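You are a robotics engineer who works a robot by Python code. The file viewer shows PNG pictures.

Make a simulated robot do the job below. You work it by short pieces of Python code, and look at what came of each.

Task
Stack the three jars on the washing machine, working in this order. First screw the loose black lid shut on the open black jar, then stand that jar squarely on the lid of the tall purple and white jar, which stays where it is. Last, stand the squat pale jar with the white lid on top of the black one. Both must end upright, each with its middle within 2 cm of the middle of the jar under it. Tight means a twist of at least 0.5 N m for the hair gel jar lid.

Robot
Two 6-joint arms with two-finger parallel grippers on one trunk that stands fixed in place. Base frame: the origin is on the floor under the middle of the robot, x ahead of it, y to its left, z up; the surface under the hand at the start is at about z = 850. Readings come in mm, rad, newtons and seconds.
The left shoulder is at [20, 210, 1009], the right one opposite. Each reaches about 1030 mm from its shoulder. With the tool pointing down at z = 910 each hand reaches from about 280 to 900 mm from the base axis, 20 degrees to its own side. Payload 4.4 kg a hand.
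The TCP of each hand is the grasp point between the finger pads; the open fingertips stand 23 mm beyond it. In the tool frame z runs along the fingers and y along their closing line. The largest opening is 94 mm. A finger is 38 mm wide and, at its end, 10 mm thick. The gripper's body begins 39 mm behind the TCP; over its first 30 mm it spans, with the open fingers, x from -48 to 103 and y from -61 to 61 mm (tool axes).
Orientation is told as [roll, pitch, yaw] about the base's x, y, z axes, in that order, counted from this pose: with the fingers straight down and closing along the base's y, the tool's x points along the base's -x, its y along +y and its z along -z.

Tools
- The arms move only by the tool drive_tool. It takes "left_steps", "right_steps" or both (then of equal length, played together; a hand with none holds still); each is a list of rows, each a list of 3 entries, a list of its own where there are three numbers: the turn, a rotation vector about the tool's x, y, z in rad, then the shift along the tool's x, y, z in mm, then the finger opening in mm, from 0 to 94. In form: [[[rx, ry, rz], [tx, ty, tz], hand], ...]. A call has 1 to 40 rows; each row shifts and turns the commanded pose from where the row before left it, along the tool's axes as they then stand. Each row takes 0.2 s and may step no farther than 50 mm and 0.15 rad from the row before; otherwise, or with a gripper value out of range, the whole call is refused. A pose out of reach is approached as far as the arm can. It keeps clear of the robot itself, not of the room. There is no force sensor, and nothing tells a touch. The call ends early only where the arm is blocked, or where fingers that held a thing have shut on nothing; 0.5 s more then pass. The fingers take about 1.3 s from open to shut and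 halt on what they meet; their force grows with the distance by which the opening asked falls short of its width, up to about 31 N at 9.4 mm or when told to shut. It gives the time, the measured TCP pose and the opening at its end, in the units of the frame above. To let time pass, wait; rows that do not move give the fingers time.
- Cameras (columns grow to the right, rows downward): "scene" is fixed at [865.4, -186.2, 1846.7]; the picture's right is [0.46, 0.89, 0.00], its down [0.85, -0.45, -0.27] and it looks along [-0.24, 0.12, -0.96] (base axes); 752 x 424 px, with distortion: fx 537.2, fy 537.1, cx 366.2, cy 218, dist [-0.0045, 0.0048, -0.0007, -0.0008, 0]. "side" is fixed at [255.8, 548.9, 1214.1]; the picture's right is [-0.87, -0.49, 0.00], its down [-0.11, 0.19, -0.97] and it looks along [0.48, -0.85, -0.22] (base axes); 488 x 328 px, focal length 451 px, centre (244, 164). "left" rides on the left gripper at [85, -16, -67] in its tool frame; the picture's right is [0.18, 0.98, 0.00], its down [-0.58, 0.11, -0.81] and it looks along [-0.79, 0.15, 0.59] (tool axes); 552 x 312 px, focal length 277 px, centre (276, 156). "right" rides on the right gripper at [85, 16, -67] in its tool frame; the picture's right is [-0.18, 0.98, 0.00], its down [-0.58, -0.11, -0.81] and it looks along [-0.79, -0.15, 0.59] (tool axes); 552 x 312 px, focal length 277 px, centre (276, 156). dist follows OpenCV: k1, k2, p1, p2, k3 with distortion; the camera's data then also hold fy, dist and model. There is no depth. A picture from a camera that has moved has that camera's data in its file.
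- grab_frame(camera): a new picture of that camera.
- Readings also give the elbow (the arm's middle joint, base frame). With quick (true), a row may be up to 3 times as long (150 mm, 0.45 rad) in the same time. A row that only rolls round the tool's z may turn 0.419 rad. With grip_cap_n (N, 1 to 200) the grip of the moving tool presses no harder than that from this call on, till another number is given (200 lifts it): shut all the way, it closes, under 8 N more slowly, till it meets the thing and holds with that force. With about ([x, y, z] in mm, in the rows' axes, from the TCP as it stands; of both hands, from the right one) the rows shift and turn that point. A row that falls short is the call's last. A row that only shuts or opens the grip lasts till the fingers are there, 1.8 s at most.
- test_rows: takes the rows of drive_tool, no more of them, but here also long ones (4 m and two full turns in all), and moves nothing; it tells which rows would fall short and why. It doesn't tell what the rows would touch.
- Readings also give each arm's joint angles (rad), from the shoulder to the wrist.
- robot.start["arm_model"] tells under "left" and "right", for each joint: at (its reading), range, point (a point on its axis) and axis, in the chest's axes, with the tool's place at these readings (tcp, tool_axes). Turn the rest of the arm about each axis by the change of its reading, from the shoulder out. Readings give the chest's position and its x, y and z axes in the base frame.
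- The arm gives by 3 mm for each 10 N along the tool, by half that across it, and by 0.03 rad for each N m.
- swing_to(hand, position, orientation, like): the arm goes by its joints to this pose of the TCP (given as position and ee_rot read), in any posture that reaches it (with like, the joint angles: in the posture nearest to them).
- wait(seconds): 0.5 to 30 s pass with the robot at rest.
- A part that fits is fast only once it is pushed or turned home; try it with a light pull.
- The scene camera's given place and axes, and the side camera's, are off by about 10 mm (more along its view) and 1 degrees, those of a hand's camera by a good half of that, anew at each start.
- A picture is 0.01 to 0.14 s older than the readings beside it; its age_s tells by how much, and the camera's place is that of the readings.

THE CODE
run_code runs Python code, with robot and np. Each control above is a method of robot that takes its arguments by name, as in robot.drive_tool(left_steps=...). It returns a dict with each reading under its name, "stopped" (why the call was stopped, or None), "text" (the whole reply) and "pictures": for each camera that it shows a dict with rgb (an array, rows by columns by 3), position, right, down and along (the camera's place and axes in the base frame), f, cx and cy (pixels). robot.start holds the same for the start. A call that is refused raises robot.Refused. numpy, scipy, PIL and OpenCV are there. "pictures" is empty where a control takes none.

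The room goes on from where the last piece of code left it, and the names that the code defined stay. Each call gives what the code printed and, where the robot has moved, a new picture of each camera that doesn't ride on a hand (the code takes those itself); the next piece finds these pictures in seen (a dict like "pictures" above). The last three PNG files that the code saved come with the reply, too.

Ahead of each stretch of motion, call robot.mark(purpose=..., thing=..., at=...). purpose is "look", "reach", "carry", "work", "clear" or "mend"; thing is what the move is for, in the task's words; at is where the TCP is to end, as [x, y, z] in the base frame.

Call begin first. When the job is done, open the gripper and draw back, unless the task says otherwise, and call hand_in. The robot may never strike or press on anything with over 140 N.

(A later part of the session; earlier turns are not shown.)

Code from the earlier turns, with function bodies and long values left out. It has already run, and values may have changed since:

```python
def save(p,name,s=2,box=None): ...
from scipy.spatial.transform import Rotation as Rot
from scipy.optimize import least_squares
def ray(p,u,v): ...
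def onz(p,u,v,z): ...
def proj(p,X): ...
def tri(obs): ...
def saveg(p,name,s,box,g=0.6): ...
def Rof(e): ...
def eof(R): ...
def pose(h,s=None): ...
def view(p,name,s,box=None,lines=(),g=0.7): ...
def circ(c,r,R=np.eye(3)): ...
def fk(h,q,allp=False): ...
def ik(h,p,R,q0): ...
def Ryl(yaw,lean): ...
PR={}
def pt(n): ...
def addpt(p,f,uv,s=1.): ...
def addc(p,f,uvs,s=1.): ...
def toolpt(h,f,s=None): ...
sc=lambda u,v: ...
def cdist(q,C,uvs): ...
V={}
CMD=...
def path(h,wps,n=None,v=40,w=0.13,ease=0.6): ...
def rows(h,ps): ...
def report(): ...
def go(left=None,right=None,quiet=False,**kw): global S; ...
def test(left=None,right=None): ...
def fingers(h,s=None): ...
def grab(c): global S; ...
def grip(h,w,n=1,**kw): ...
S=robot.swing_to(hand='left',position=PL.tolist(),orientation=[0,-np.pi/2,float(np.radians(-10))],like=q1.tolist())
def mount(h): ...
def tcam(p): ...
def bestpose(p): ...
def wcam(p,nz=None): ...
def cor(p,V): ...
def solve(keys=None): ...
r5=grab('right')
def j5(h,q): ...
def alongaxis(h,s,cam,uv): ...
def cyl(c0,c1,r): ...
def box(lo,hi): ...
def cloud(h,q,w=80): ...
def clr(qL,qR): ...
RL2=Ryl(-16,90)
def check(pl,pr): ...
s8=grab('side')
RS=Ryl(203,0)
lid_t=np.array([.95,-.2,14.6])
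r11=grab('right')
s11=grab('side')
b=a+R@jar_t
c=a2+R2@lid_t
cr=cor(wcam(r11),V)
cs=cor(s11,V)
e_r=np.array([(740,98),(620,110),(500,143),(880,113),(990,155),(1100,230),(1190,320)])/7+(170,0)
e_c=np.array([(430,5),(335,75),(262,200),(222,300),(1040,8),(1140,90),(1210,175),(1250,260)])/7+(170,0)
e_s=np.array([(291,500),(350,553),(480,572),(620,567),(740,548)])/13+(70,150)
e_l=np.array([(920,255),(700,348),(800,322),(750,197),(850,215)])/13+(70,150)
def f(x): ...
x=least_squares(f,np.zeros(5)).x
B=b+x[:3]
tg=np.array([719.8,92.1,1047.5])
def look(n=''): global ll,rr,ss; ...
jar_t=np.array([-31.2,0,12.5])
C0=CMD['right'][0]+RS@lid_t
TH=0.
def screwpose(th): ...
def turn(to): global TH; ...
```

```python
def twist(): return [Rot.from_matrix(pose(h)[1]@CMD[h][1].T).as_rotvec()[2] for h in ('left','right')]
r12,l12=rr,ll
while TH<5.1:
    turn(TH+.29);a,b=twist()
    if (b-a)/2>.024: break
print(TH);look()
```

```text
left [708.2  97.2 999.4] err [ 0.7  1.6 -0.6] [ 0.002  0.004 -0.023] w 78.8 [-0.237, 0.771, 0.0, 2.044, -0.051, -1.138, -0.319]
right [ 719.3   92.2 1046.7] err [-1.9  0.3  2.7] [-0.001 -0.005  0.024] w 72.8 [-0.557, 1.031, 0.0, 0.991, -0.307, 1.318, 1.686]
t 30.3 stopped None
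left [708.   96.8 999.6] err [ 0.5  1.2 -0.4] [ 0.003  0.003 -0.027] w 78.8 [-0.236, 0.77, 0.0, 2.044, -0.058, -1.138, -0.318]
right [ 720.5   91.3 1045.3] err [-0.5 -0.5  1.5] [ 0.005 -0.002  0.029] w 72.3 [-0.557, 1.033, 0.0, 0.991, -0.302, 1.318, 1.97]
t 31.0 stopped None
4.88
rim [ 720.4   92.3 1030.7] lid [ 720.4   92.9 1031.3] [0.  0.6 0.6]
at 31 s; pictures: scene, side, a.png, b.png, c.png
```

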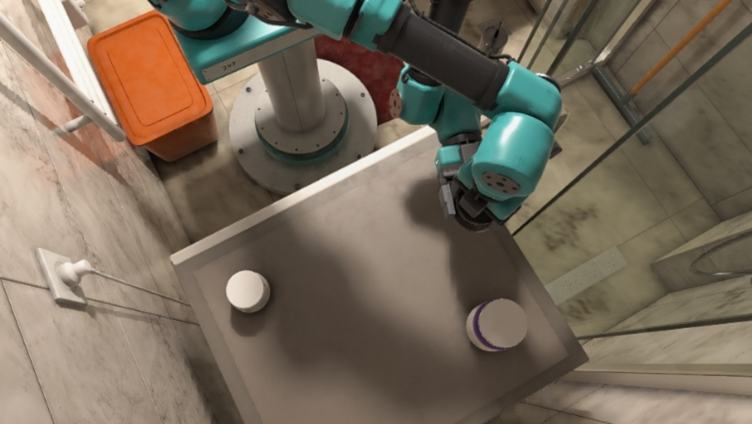

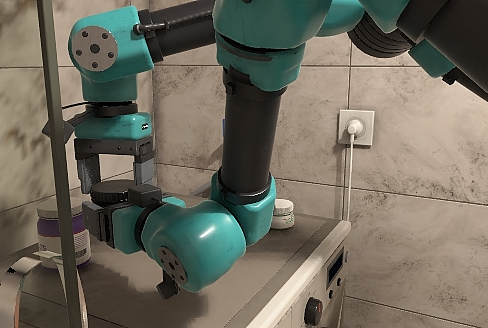

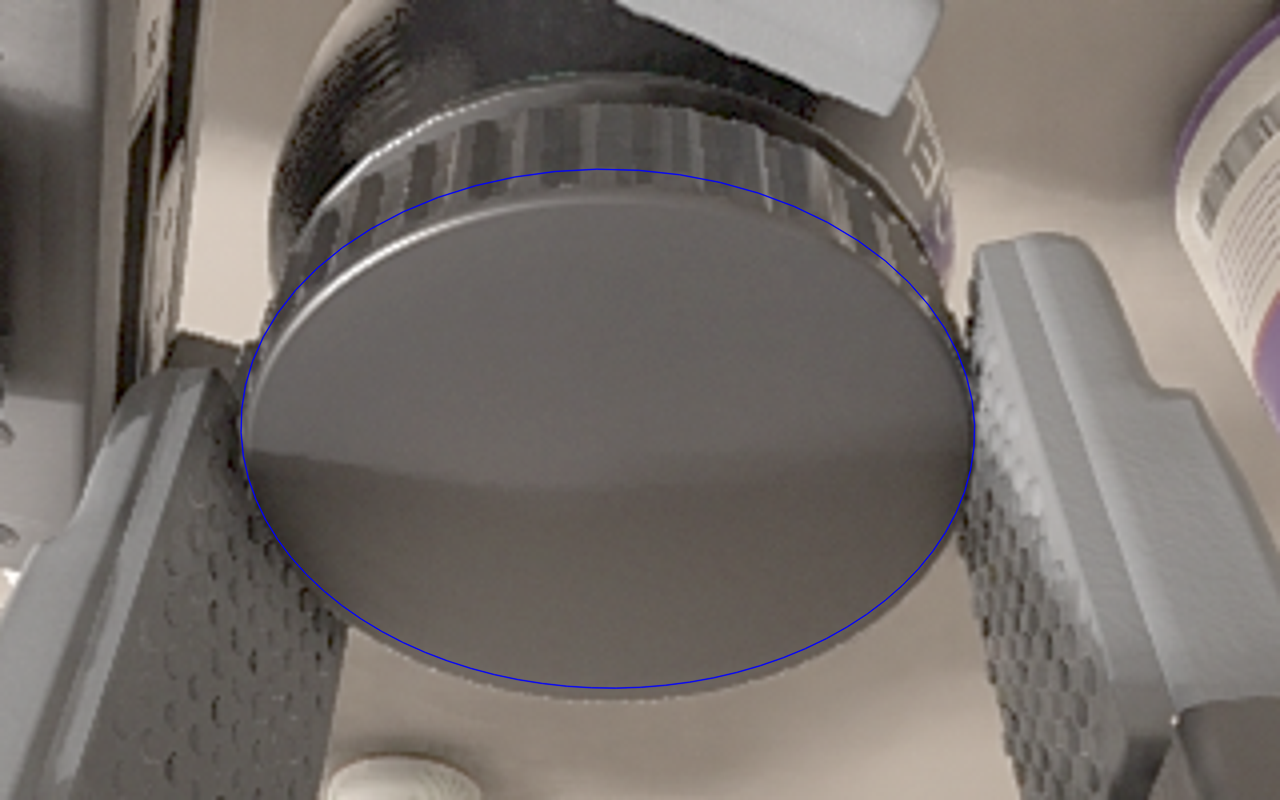

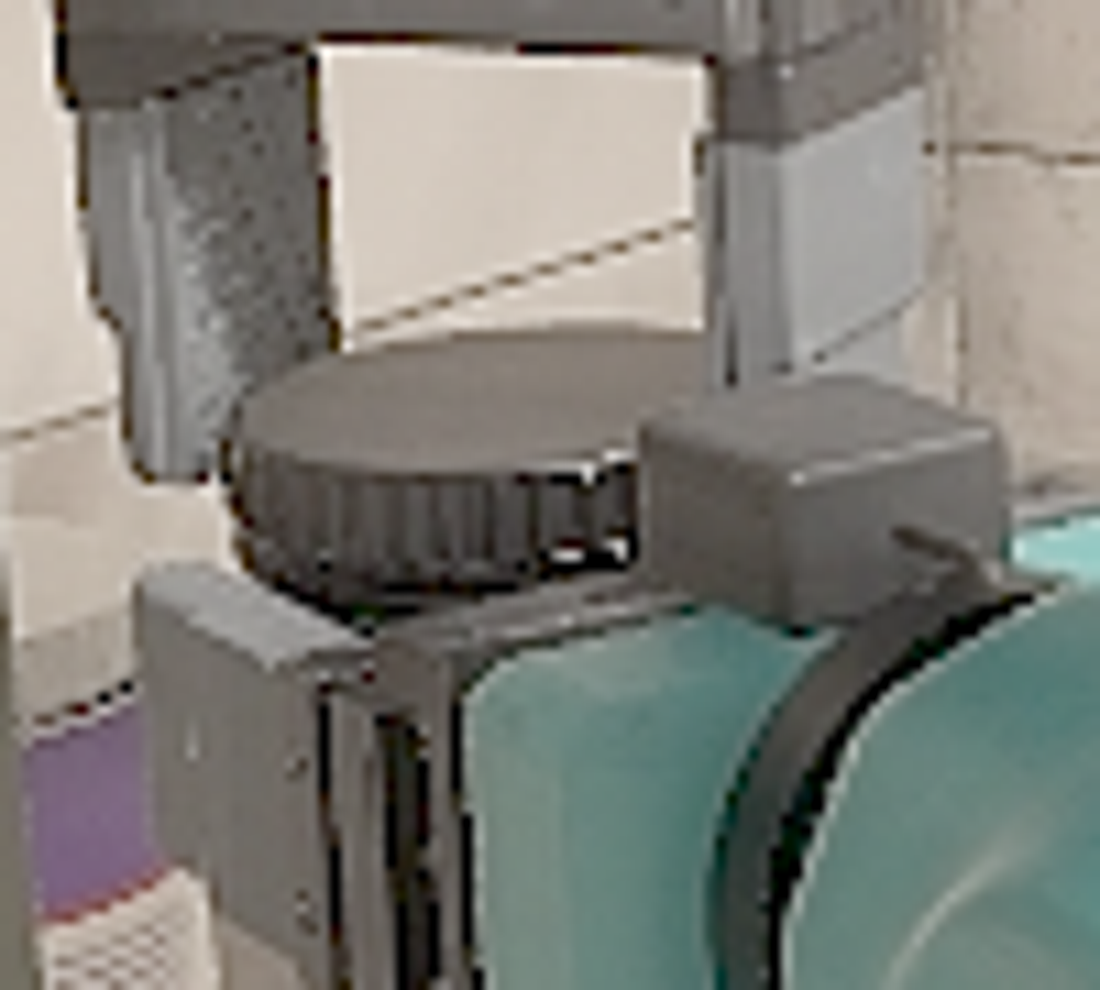

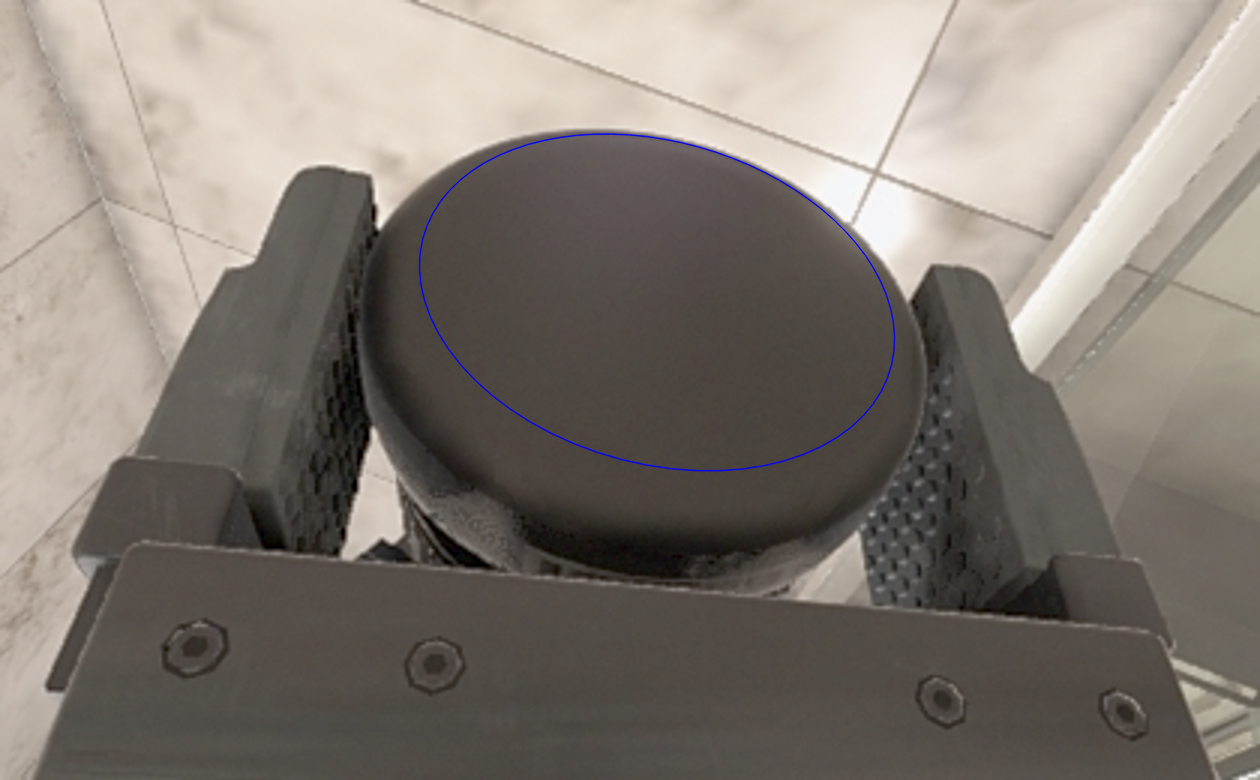

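```python
b=pt('pur')(V);L=[(circ(b,40),(255,0,0))]
view(cor(wcam(r5),V),'a.png',7,(0,0,150,150),L,g=1)
view(cor(grab('scene'),V),'b.png',10,(455,285,545,365),L,g=1)
view(cor(s8,V),'c.png',11,(25,185,115,275),L,g=.8)
for ln in (26,28,30,32,34):
    R=Ryl(16,ln);print(ln,[ik('right',np.array([904.5,46,z]),R,[-.4,1.2,0,.6,-.4,.9,.3]) for z in (1046,1066)])
for yw in (-40,-20,-10,0,16,30,45):
    R=Ryl(yw,32);print(yw,[ik('right',np.array([650,-314,z]),R,[0,.7,0,1.8,-.5,.5,.3]) for z in (884,940)])
print(eof(CMD['right'][1]))
```

```text
26 [(array([-0.418,  1.361,  0.   ,  0.273, -0.389,  1.176,  0.148]), np.float64(15.19)), (array([-0.426,  1.34 ,  0.   ,  0.273, -0.39 ,  1.192,  0.147]), np.float64(19.3))]
28 [(array([-0.417,  1.362,  0.   ,  0.274, -0.393,  1.148,  0.149]), np.float64(9.98)), (array([-0.425,  1.341,  0.   ,  0.274, -0.394,  1.164,  0.149]), np.float64(14.07))]
30 [(array([-0.417,  1.363,  0.   ,  0.275, -0.397,  1.12 ,  0.151]), np.float64(4.79)), (array([-0.424,  1.342,  0.   ,  0.275, -0.398,  1.136,  0.151]), np.float64(8.87))]
32 [(array([-0.415,  1.336,  0.   ,  0.341, -0.409,  1.057,  0.169]), np.float64(0.0)), (array([-0.423,  1.344,  0.   ,  0.276, -0.402,  1.107,  0.152]), np.float64(3.7))]
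34 [(array([-0.414,  1.257,  0.   ,  0.531, -0.447,  0.921,  0.227]), np.float64(0.0)), (array([-0.422,  1.289,  0.   ,  0.407, -0.423,  1.008,  0.189]), np.float64(0.0))]
-40 [(array([ 0.097,  0.664,  0.   ,  2.096, -1.871,  0.638,  2.268]), np.float64(0.0)), (array([ 0.039,  0.576,  0.   ,  2.086, -1.684,  0.641,  2.1  ]), np.float64(0.0))]
-20 [(array([ 0.182,  0.633,  0.   ,  2.113, -2.166,  0.454,  2.157]), np.float64(0.0)), (array([ 0.119,  0.54 ,  0.   ,  2.117, -1.918,  0.438,  1.946]), np.float64(0.0))]
-10 [(array([ 0.226,  0.623,  0.   ,  2.102, -2.318,  0.349,  2.11 ]), np.float64(0.0)), (array([ 0.159,  0.529,  0.   ,  2.115, -2.022,  0.328,  1.86 ]), np.float64(0.0))]
0 [(array([ 0.269,  0.618,  0.   ,  2.073, -2.49 ,  0.232,  2.086]), np.float64(0.0)), (array([ 0.198,  0.522,  0.   ,  2.103, -2.109,  0.212,  1.761]), np.float64(0.0))]
16 [(array([ 0.125,  0.621,  0.   ,  1.969, -0.453,  0.044, -0.07 ]), np.float64(26.0)), (array([ 0.236,  0.519,  0.   ,  2.079, -2.071,  0.035,  1.452]), np.float64(0.0))]
30 [(array([ 0.207,  0.611,  0.   ,  2.068, -1.309, -0.055,  0.505]), np.float64(0.0)), (array([ 0.08 ,  0.548,  0.   ,  1.867, -0.022,  0.247, -0.669]), np.float64(0.0))]
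45 [(array([ 0.353,  0.638,  0.   ,  1.948, -2.407, -0.283,  1.252]), np.float64(0.0)), (array([ 0.113,  0.573,  0.   ,  1.749,  0.236,  0.454, -1.161]), np.float64(0.0))]
[ 0.          0.         -1.33698162]
at 31 s; pictures: a.png, b.png, c.png
```

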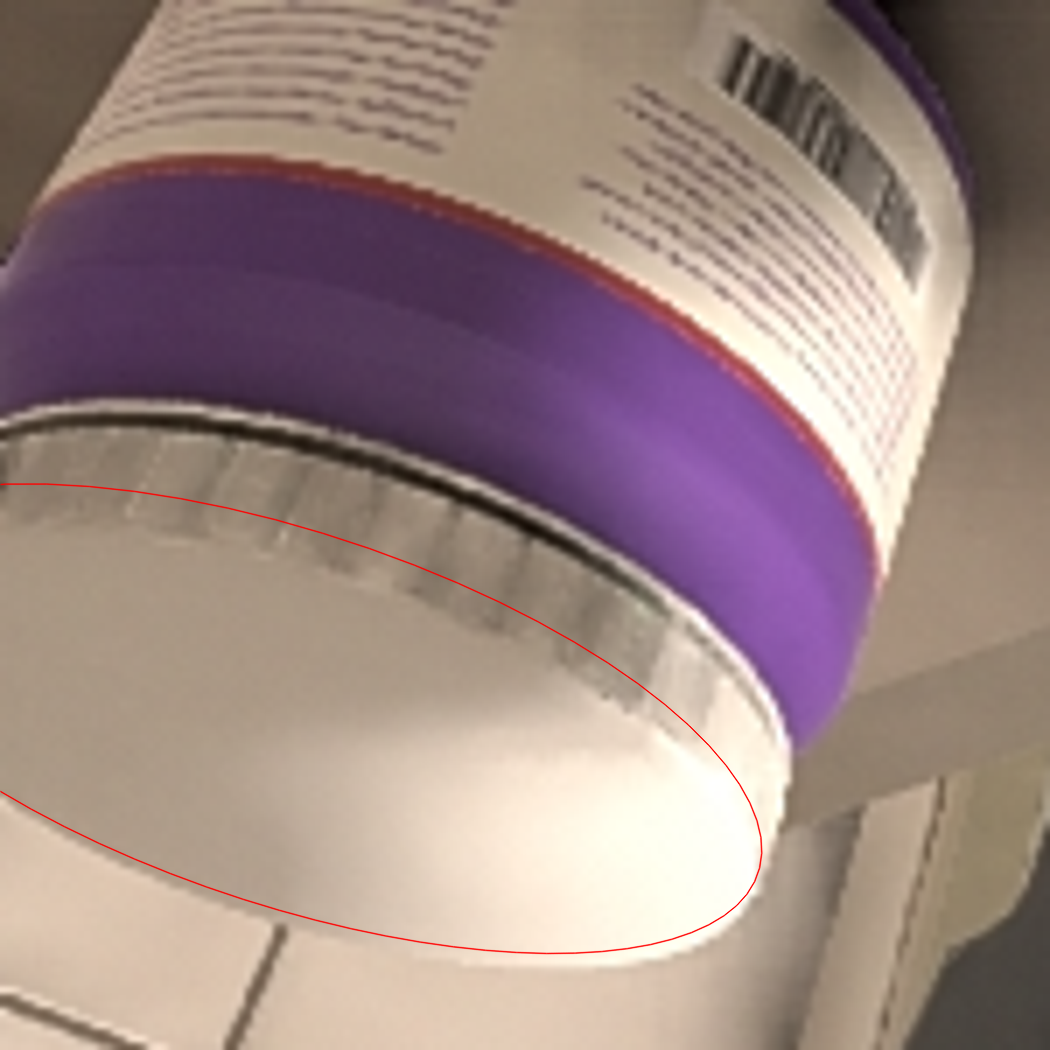

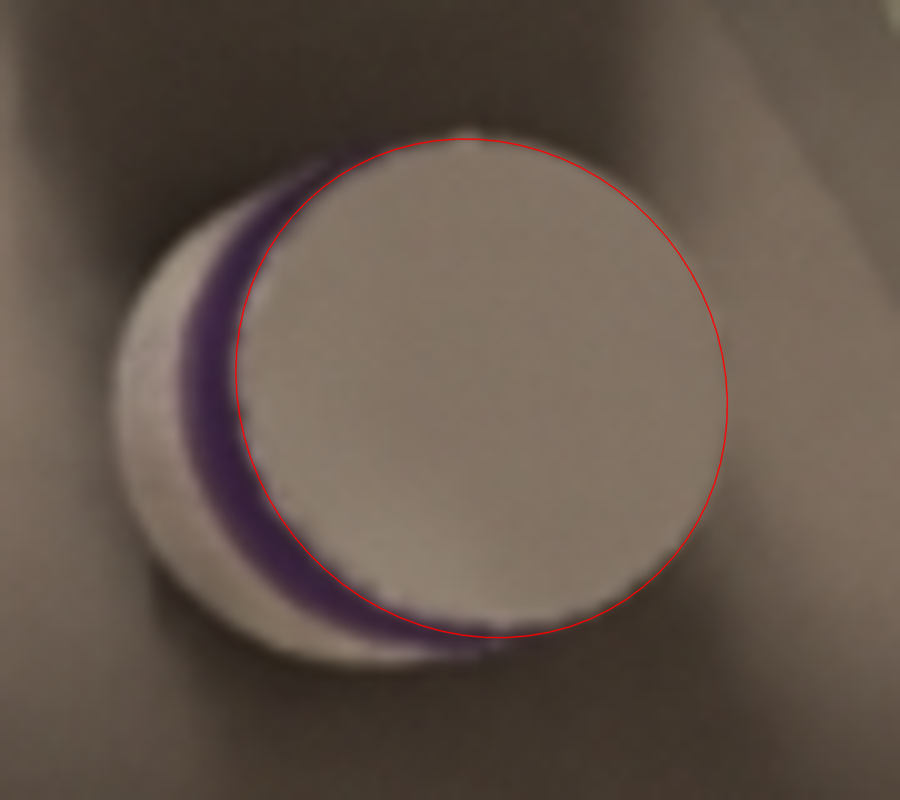

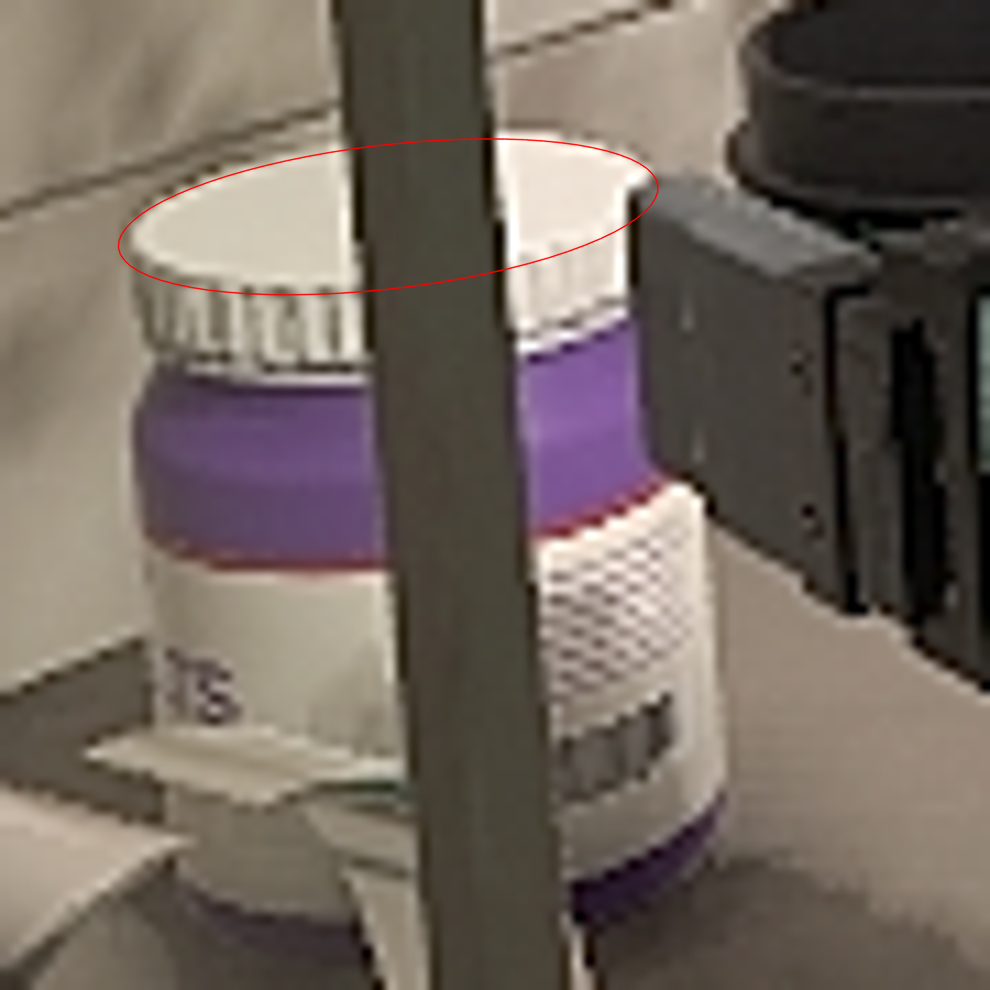

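```python
PR['rp']=(39.3,.7)
w5=wcam(r5,'r5')
addc(w5,lambda V:circ(pt('pur')(V),V['rp']),np.array([(20,512),(200,528),(400,583),(600,688),(720,785),(768,870),(700,948),(560,968),(400,948),(200,890),(20,815)])/7,1.)
solve(('pur','pale','rp'))
YP=-30;RP=Ryl(YP,36);RT=Ryl(16,36);pal=pt('pale')(V);pur=pt('pur')(V)
def trace(h,ps,q):
    for p,R,_ in ps:
        q,e=ik(h,p,R,q);C=cloud(h,q);m=C[:,0]>500;print(p.round(),q,e,'minz',C[m][:,2].min().round(),'miny',C[:,1].min().round())
    return q
sv=list(CMD['right']);p0,Rn,_=sv
pre=np.array([*pal[:2],885])-RP[:,2]*40+[0,0,25]
pr=path('right',[(p0+[0,-2,42],Rn,78),([680,-110,1070],Ryl(-58,12),94),(pre,RP,94)],v=36)
q=trace('right',pr,S['right_joint angles'])
CMD['right']=[np.array([*pal[:2],885]),RP,94]
p2=path('right',[([pal[0]+4,pal[1]+2,925],RP,94),([790,-130,1062],Ryl(-2,36),94),([885,15,1066],Ryl(14,36),94),([*pur[:2],1058],RT,94)],v=34)
p2=[CMD['right']]+p2;CMD['right']=sv
trace('right',p2,q);test(right=pr+p2)
```

```text
{'palex': 650.0, 'paley': -314.0, 'palez': 900.9, 'purx': 904.0, 'pury': 46.8, 'purz': 963.0, 'rp': 39.3}
[ 721.   92. 1061.] [-0.561  1.03   0.     0.956 -0.302  1.357  1.992] 0.0 minz 1038.0 miny -69.0
[ 721.   90. 1086.] [-0.569  1.023  0.     0.905 -0.298  1.415  1.981] 0.0 minz 1063.0 miny -69.0
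[ 719.   76. 1085.] [-0.563  0.993  0.     0.969 -0.338  1.388  1.935] 0.0 minz 1062.0 miny -78.0
[ 713.   44. 1083.] [-0.54   0.929  0.     1.094 -0.385  1.331  1.888] 0.0 minz 1059.0 miny -102.0
[ 704.    2. 1081.] [-0.505  0.853  0.     1.235 -0.439  1.264  1.839] 0.0 minz 1056.0 miny -133.0
[ 695.  -44. 1077.] [-0.462  0.779  0.     1.369 -0.498  1.198  1.789] 0.0 minz 1051.0 miny -166.0
[ 685.  -87. 1073.] [-0.418  0.715  0.     1.483 -0.561  1.137  1.741] 0.0 minz 1046.0 miny -196.0
[ 677. -121. 1068.] [-0.381  0.662  0.     1.584 -0.638  1.072  1.707] 0.0 minz 1041.0 miny -221.0
[ 670. -153. 1058.] [-0.342  0.614  0.     1.701 -0.754  0.978  1.703] 0.0 minz 1030.0 miny -243.0
[ 662. -184. 1043.] [-0.292  0.574  0.     1.818 -0.897  0.879  1.725] 0.0 minz 1014.0 miny -267.0
[ 655. -213. 1024.] [-0.229  0.544  0.     1.932 -1.08   0.78   1.782] 0.0 minz 994.0 miny -293.0
[ 647. -242. 1001.] [-0.15   0.525  0.     2.037 -1.316  0.692  1.883] 0.0 minz 970.0 miny -321.0
[ 639. -270.  975.] [-0.052  0.519  0.     2.124 -1.611  0.628  2.027] 0.0 minz 945.0 miny -353.0
[ 632. -293.  953.] [ 0.039  0.525  0.     2.175 -1.881  0.601  2.162] 0.0 minz 923.0 miny -382.0
[ 630. -302.  942.] [ 0.08   0.531  0.     2.191 -2.003  0.597  2.221] 0.0 minz 913.0 miny -394.0
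[ 650. -314.  885.] [ 0.152  0.649  0.     2.128 -2.159  0.601  2.331] 0.0 minz 855.0 miny -411.0
[ 651. -314.  898.] [ 0.138  0.628  0.     2.128 -2.116  0.593  2.294] 0.0 minz 868.0 miny -407.0
[ 654. -312.  925.] [ 0.106  0.589  0.     2.121 -2.016  0.582  2.209] 0.0 minz 895.0 miny -399.0
[ 661. -305.  949.] [ 0.08   0.558  0.     2.102 -1.949  0.543  2.096] 0.0 minz 919.0 miny -393.0
[ 674. -290.  974.] [ 0.036  0.542  0.     2.066 -1.848  0.514  1.964] 0.0 minz 944.0 miny -381.0
[ 691. -268.  997.] [-0.02   0.541  0.     2.014 -1.721  0.497  1.816] 0.0 minz 967.0 miny -363.0
[ 710. -242. 1017.] [-0.079  0.556  0.     1.946 -1.581  0.491  1.659] 0.0 minz 988.0 miny -342.0
[ 731. -214. 1035.] [-0.137  0.583  0.     1.864 -1.438  0.494  1.499] 0.0 minz 1006.0 miny -319.0
[ 752. -184. 1049.] [-0.19   0.622  0.     1.772 -1.303  0.502  1.342] 0.0 minz 1019.0 miny -295.0
[ 773. -154. 1058.] [-0.233  0.668  0.     1.675 -1.18   0.513  1.193] 0.0 minz 1028.0 miny -272.0
[ 792. -127. 1062.] [-0.266  0.717  0.     1.582 -1.074  0.521  1.056] 0.0 minz 1032.0 miny -251.0
[ 810. -101. 1063.] [-0.295  0.771  0.     1.483 -0.975  0.537  0.93 ] 0.0 minz 1033.0 miny -230.0
[ 829.  -73. 1064.] [-0.324  0.832  0.     1.368 -0.87   0.563  0.796] 0.0 minz 1035.0 miny -206.0
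[ 848.  -44. 1065.] [-0.35   0.901  0.     1.234 -0.763  0.603  0.657] 0.0 minz 1035.0 miny -182.0
[ 866.  -15. 1066.] [-0.375  0.978  0.     1.077 -0.657  0.659  0.517] 0.0 minz 1036.0 miny -156.0
[ 884.   13. 1066.] [-0.396  1.07   0.     0.888 -0.556  0.737  0.378] 0.0 minz 1036.0 miny -129.0
[ 898.   36. 1061.] [-0.412  1.165  0.     0.703 -0.497  0.817  0.294] 0.0 minz 1032.0 miny -104.0
[ 904.   47. 1058.] [-0.418  1.22   0.     0.595 -0.469  0.865  0.254] 0.0 minz 1028.0 miny -92.0
every row is in reach
at 31 s; pictures: scene, side
```

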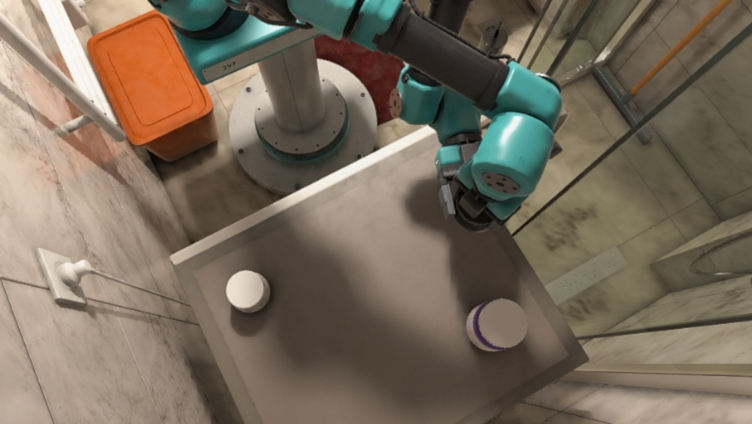

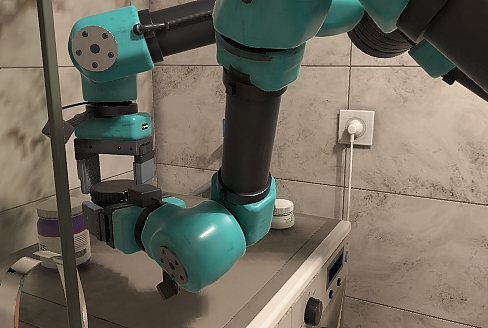

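```python
robot.mark(purpose='clear',thing='black lid',at=CMD['right'][0].round(1).tolist())
grip('right',76.5,grip_cap_n=200)
assert S['right_width']>74.5
pr=path('right',[(p0+[0,-2,42],Rn,76.5),([680,-110,1070],Ryl(-58,12),94),(pre,RP,94)],v=36)
robot.mark(purpose='reach',thing='squat pale jar',at=pre.round(1).tolist())
go(right=pr)
assert not S['stopped']
PP=np.array([*pur[:2],992.])-12.5*RL2[:,2]-[.3,.8,0]
robot.mark(purpose='carry',thing='black jar',at=PP.round(1).tolist())
go(left=path('left',[(PP-35*RL2[:,2]+[0,0,6],RL2,55),(PP,RL2,55)],v=32))
l13=grab('left');s13=grab('side');c13=grab('scene');r13=grab('right')
a,R=bestpose(l13);b=a+R@jar_t;print(b,pur)
L=[(circ(pur,39.3),(255,0,0)),(circ(b+[0,0,2],36.5),(0,255,0)),(circ(b-[0,0,48.5],32),(0,0,255))]
view(cor(wcam(l13),V),'a.png',2.5,None,L,g=.6)
view(cor(c13,V),'b.png',8,(445,255,565,375),L,g=.7)
view(cor(s13,V),'c.png',9,(20,150,140,260),L,g=.6)
```

```text
left [707.7  96.1 999.8] err [ 0.2  0.5 -0.2] [ 0.    -0.002  0.001] w 78.8 [-0.246, 0.771, 0.0, 2.039, -0.019, -1.147, -0.332]
right [ 720.    92.8 1043.1] err [-1.   1.  -0.7] [0.004 0.001 0.001] w 76.0 [-0.555, 1.035, 0.0, 0.997, -0.304, 1.312, 2.002]
t 31.8 stopped None
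left [707.6  96.1 999.6] err [ 0.1  0.5 -0.4] [ 0.    -0.001  0.001] w 78.8 [-0.246, 0.773, 0.0, 2.039, -0.019, -1.147, -0.332]
right [ 627.  -303.2  940.3] err [-2.6 -1.  -2.1] [ 0.001 -0.001  0.002] w 91.8 [0.086, 0.532, 0.0, 2.201, -2.026, 0.599, 2.241]
t 35.3 stopped None
left [892.2  49.6 991.9] err [ 0.5  0.2 -0.1] [ 0.001 -0.003 -0.002] w 78.8 [-0.239, 1.058, 0.0, 1.36, -0.037, -0.754, -0.314]
right [ 627.2 -303.1  940.7] err [-2.4 -0.9 -1.7] [ 0.001 -0.002  0.002] w 91.8 [0.084, 0.531, 0.0, 2.199, -2.023, 0.599, 2.239]
t 37.1 stopped None
[ 904.73597194   46.34388848 1022.78569727] [903.98162485  46.76518386 963.03116328]
at 37 s; pictures: scene, side, a.png, b.png, c.png
```

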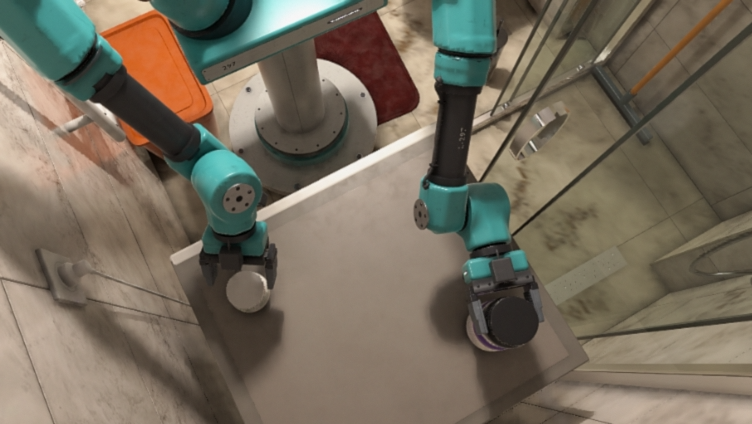

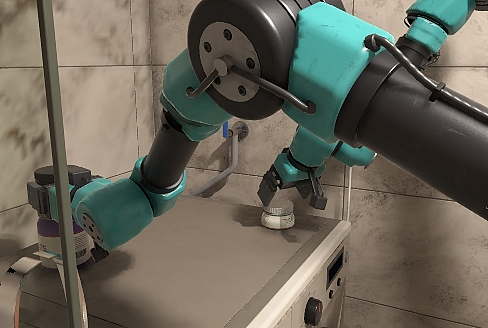

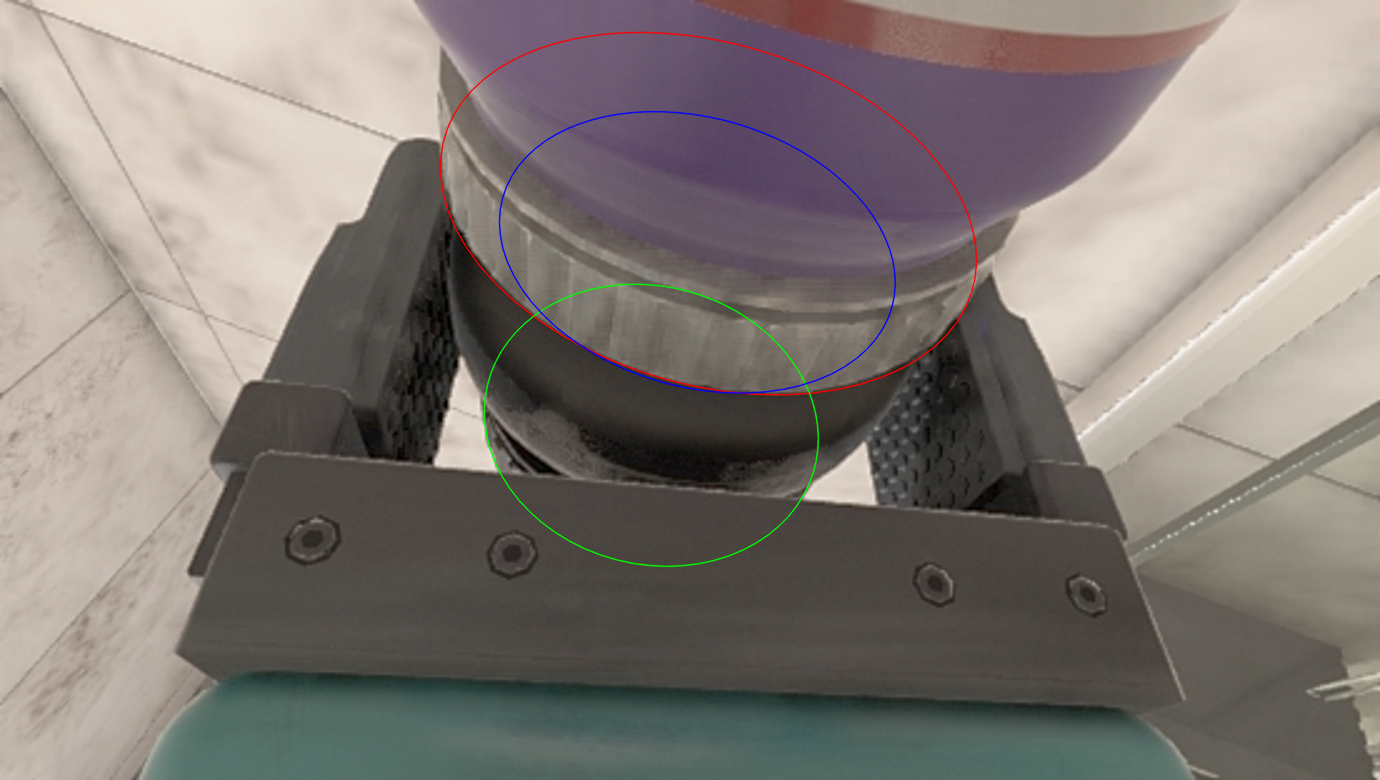

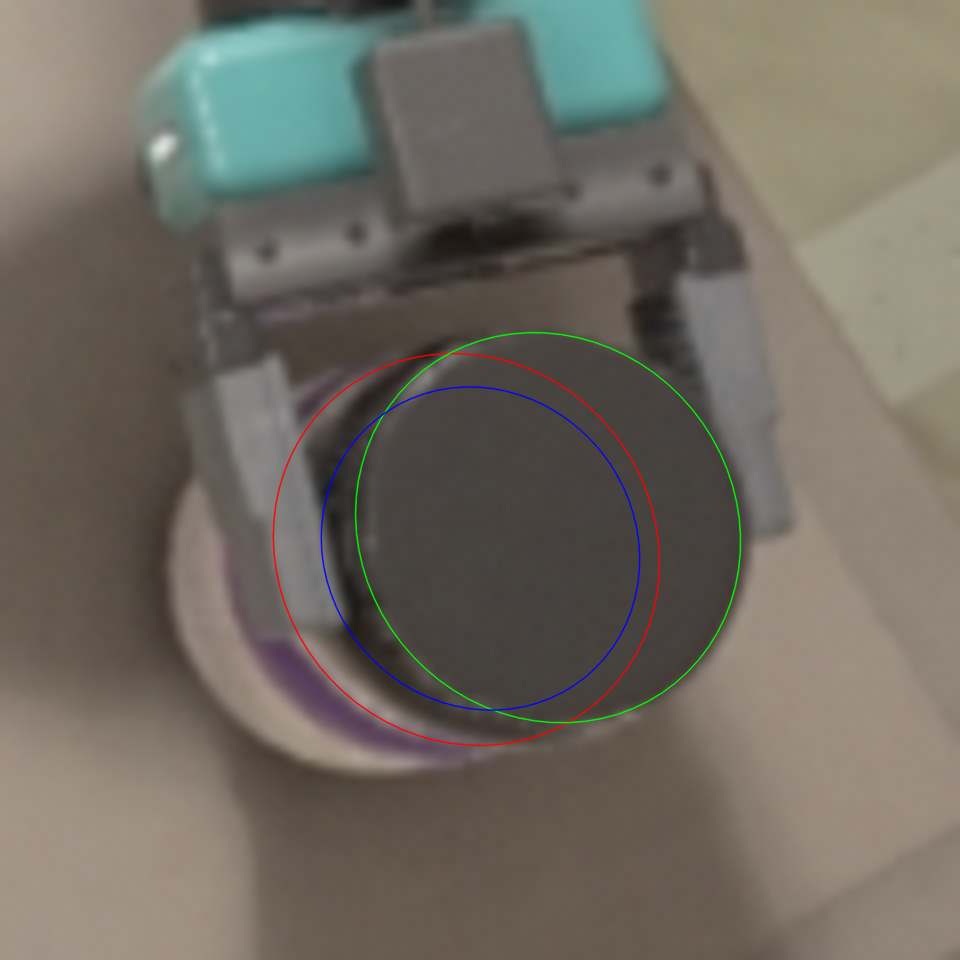

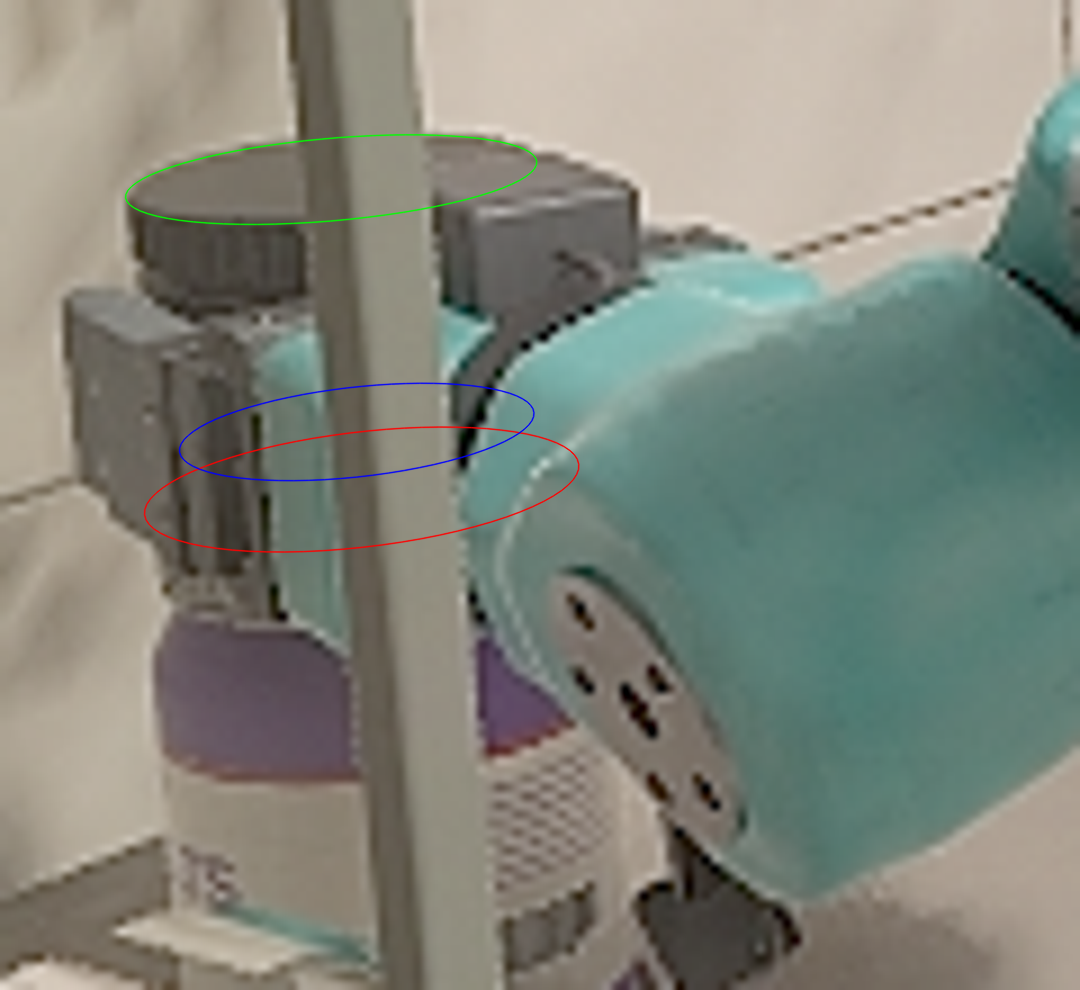

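```python
PD=PP+[-.5,.3,-11.4]
robot.mark(purpose='carry',thing='black jar',at=PD.round(1).tolist())
go(left=[[PP+(PD-PP)*t,RL2,55] for t in (.35,.68,.88,1)])
l14=grab('left');s14=grab('side')
a,R=bestpose(l14);b=a+R@jar_t;print(b,pur)
L=[(circ(pur,39.3),(255,0,0)),(circ(b+[0,0,2],36.5),(0,255,0))]
view(cor(wcam(l14),V),'a.png',2.5,None,L,g=.6)
view(cor(s14,V),'b.png',9,(20,150,140,260),L,g=.6)
view(cor(wcam(r13),V),'c.png',3,None,[(circ(pal,32.5),(255,0,0)),(circ(pal-[0,0,35],36.5),(0,255,0))],g=1.2)
```

```text
left [892.3  50.2 980.9] err [1.1 0.5 0.3] [ 0.001 -0.003  0.001] w 78.8 [-0.232, 1.07, 0.0, 1.361, -0.045, -0.77, -0.309]
right [ 627.1 -303.2  940.7] err [-2.5 -1.  -1.7] [ 0.001 -0.002  0.002] w 91.8 [0.084, 0.531, 0.0, 2.199, -2.023, 0.599, 2.239]
t 38.0 stopped None
[ 904.42398542   47.16746561 1012.28871771] [903.98162485  46.76518386 963.03116328]
at 38 s; pictures: scene, side, a.png, b.png, c.png
```

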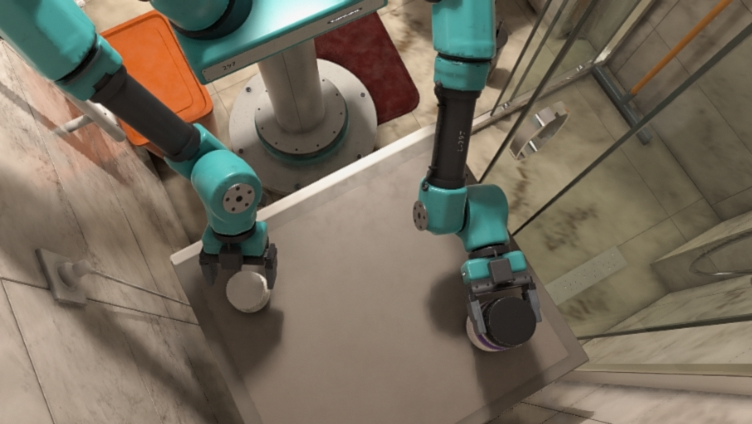

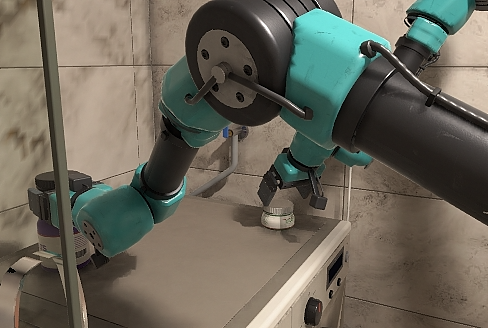

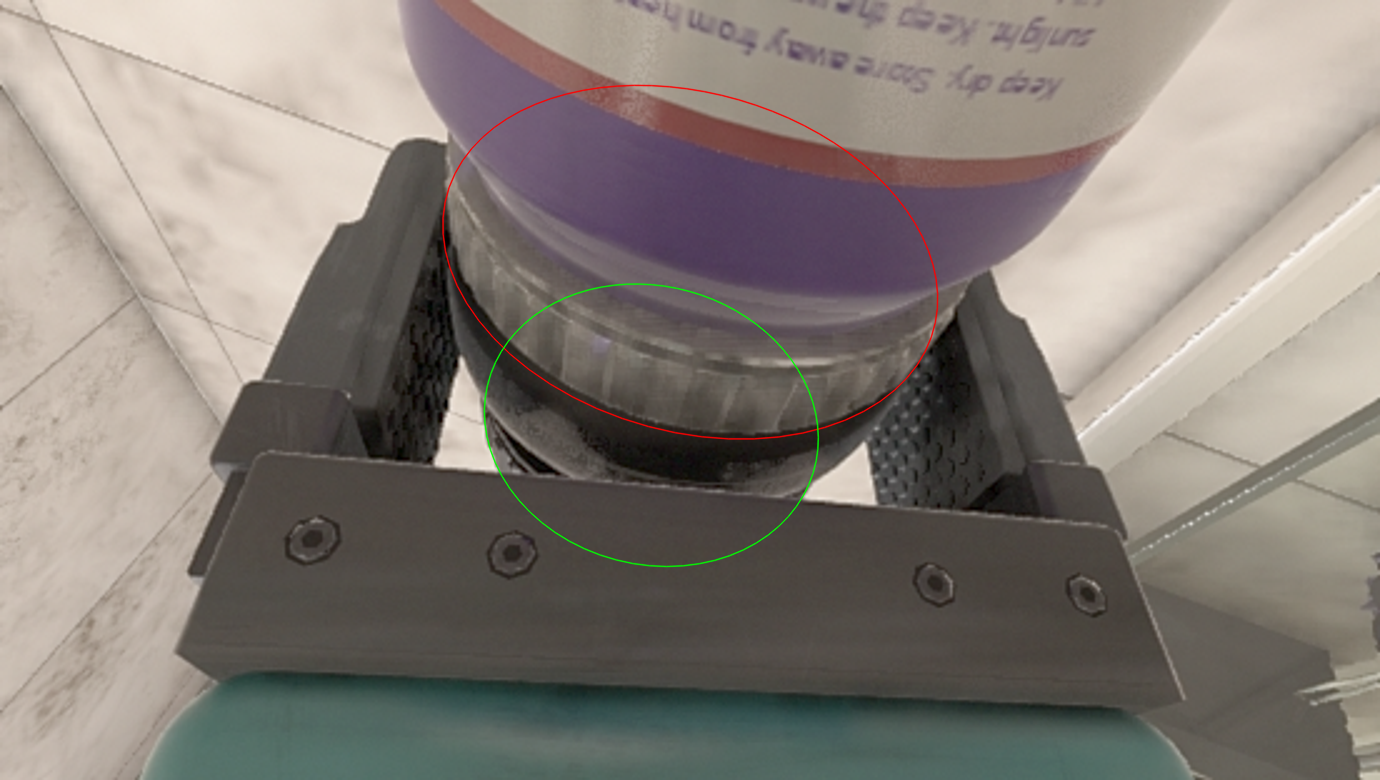

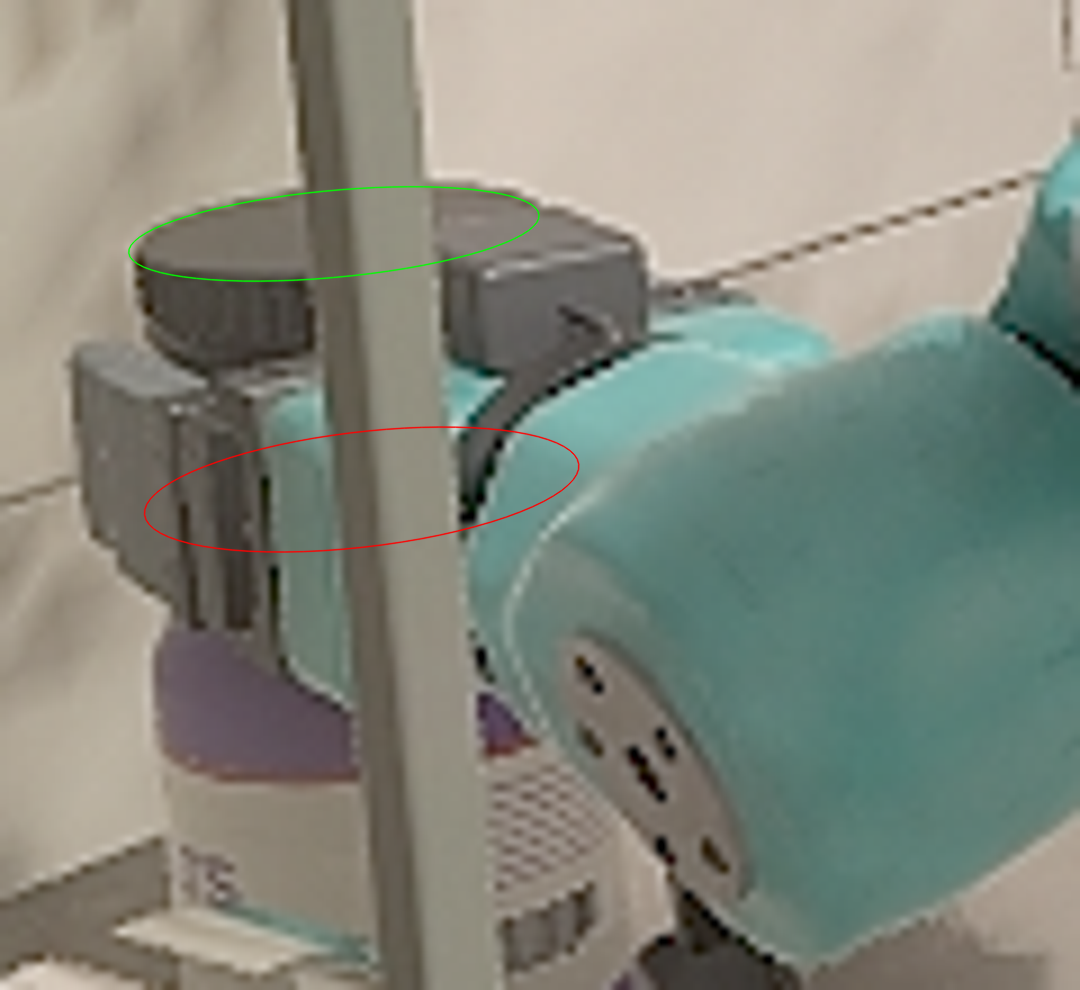

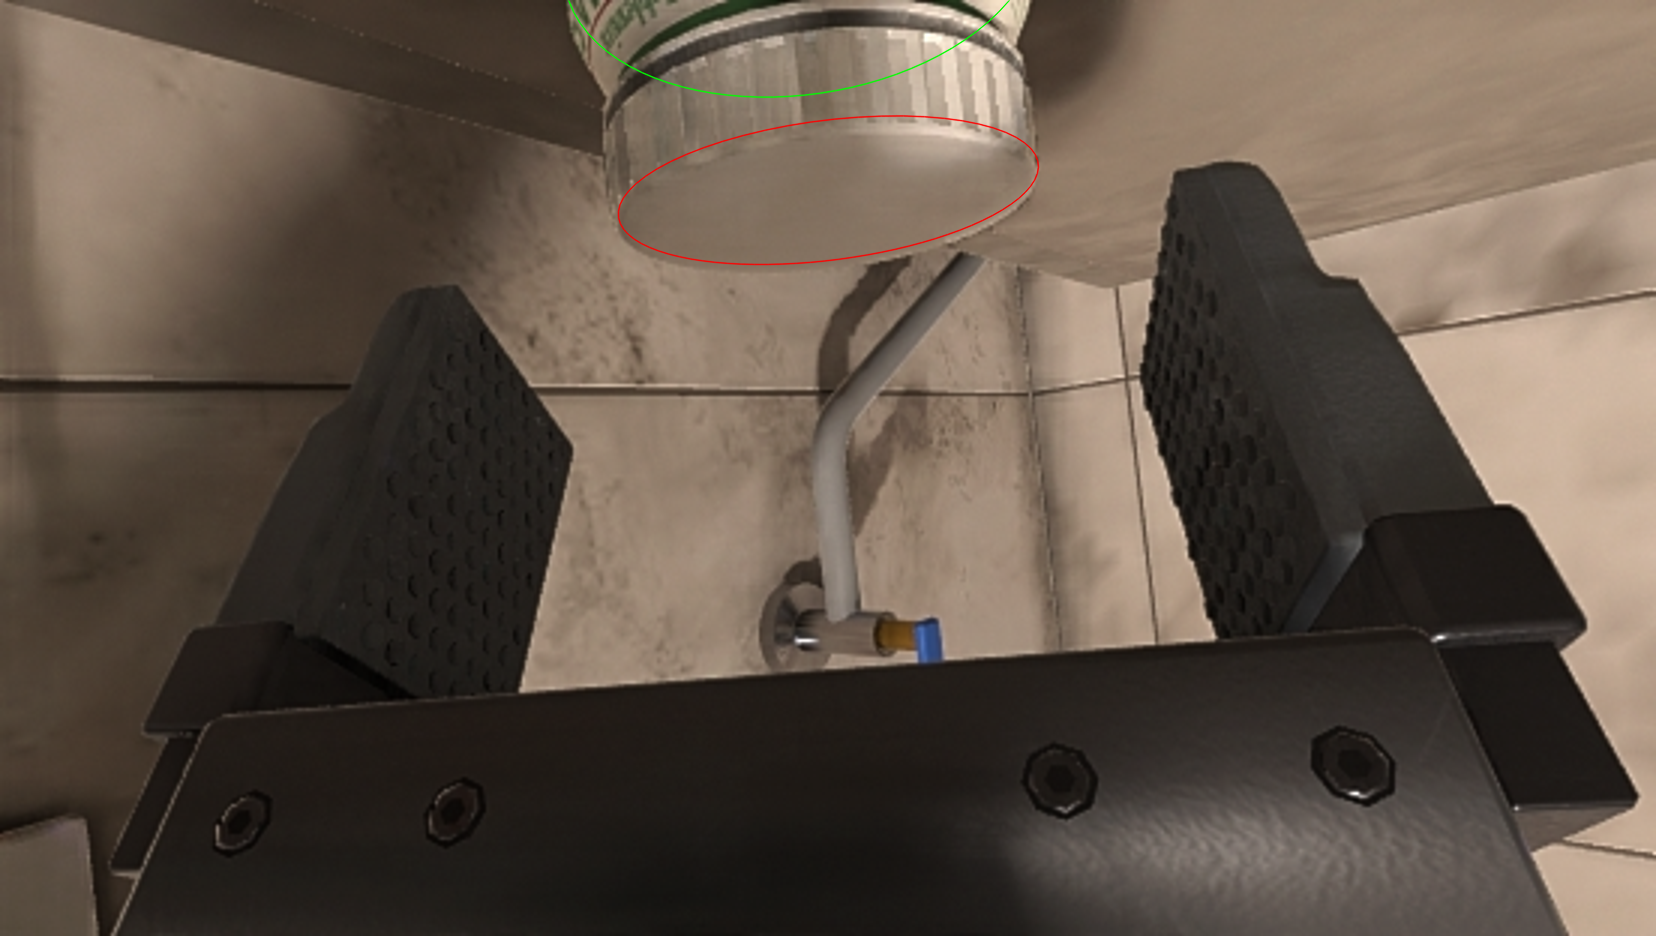

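```python
PR['rw']=(32.8,.6)
w13=wcam(r13,'r13')
addc(w13,lambda V:circ(pt('pale')(V),V['rw']),np.array([(611,217),(650,255),(760,270),(880,259),(980,229),(1034,178),(990,133),(890,122),(780,135),(670,168)])/3,1.)
solve(('pur','pale','rw'));pal=pt('pale')(V)
PK=PD-260*RL2[:,2]+[0,0,30]
qk=ik('left',PK,RL2,S['left_joint angles'])[0];q=S['right_joint angles'];o=[]
for p,R,_ in p2:
    q=ik('right',p,R,q)[0];o.append(clr(qk,q))
C=cloud('left',qk);print(PK,qk,o,'maxy',C[:,1].max())
assert min(o)>30
robot.mark(purpose='clear',thing='black jar',at=PK.round(1).tolist())
grip('left',94)
assert S['left_width']>90
go(left=path('left',[(PD-55*RL2[:,2]+[0,0,4],RL2,94),(PK,RL2,94)],v=38))
l15=grab('left');s15=grab('side');c15=grab('scene')
L=[(circ(pur,39.3),(255,0,0)),(circ(pur+[0,0,50.5],36.5),(0,255,0))]
view(cor(c15,V),'b.png',8,(445,265,565,375),L,g=.7)
view(cor(s15,V),'c.png',8,(20,160,140,280),L,g=.6)
view(cor(wcam(l15),V),'a.png',2.5,None,L,g=.6)
```

```text
{'palex': 649.8, 'paley': -314.5, 'palez': 901.7, 'purx': 903.9, 'pury': 46.7, 'purz': 963.1, 'rw': 32.9}
[ 641.23781271  121.37636332 1010.6       ] [-0.242  0.673  0.     2.244 -0.023 -1.252 -0.332] [265, 265, 264, 262, 251, 227, 203, 183, 171, 156, 136, 120, 110, 106, 111, 112, 113, 114] maxy 255.55915882173932
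left [892.1  50.3 980.3] err [ 0.9  0.6 -0.3] [ 0.    -0.002  0.   ] w 93.9 [-0.232, 1.072, 0.0, 1.363, -0.045, -0.771, -0.309]
right [ 627.2 -303.1  940.7] err [-2.4 -0.9 -1.7] [ 0.001 -0.003  0.003] w 91.8 [0.084, 0.531, 0.0, 2.199, -2.023, 0.599, 2.239]
t 38.6 stopped None
left [ 641.9  120.7 1011.6] err [ 0.7 -0.7  1. ] [ 0.    -0.002 -0.001] w 93.9 [-0.241, 0.674, 0.0, 2.244, -0.024, -1.257, -0.333]
right [ 627.1 -303.2  940.7] err [-2.5 -1.  -1.7] [ 0.001 -0.002  0.001] w 91.8 [0.084, 0.531, 0.0, 2.201, -2.023, 0.599, 2.239]
t 40.7 stopped None
at 41 s; pictures: scene, side, b.png, c.png, a.png
```

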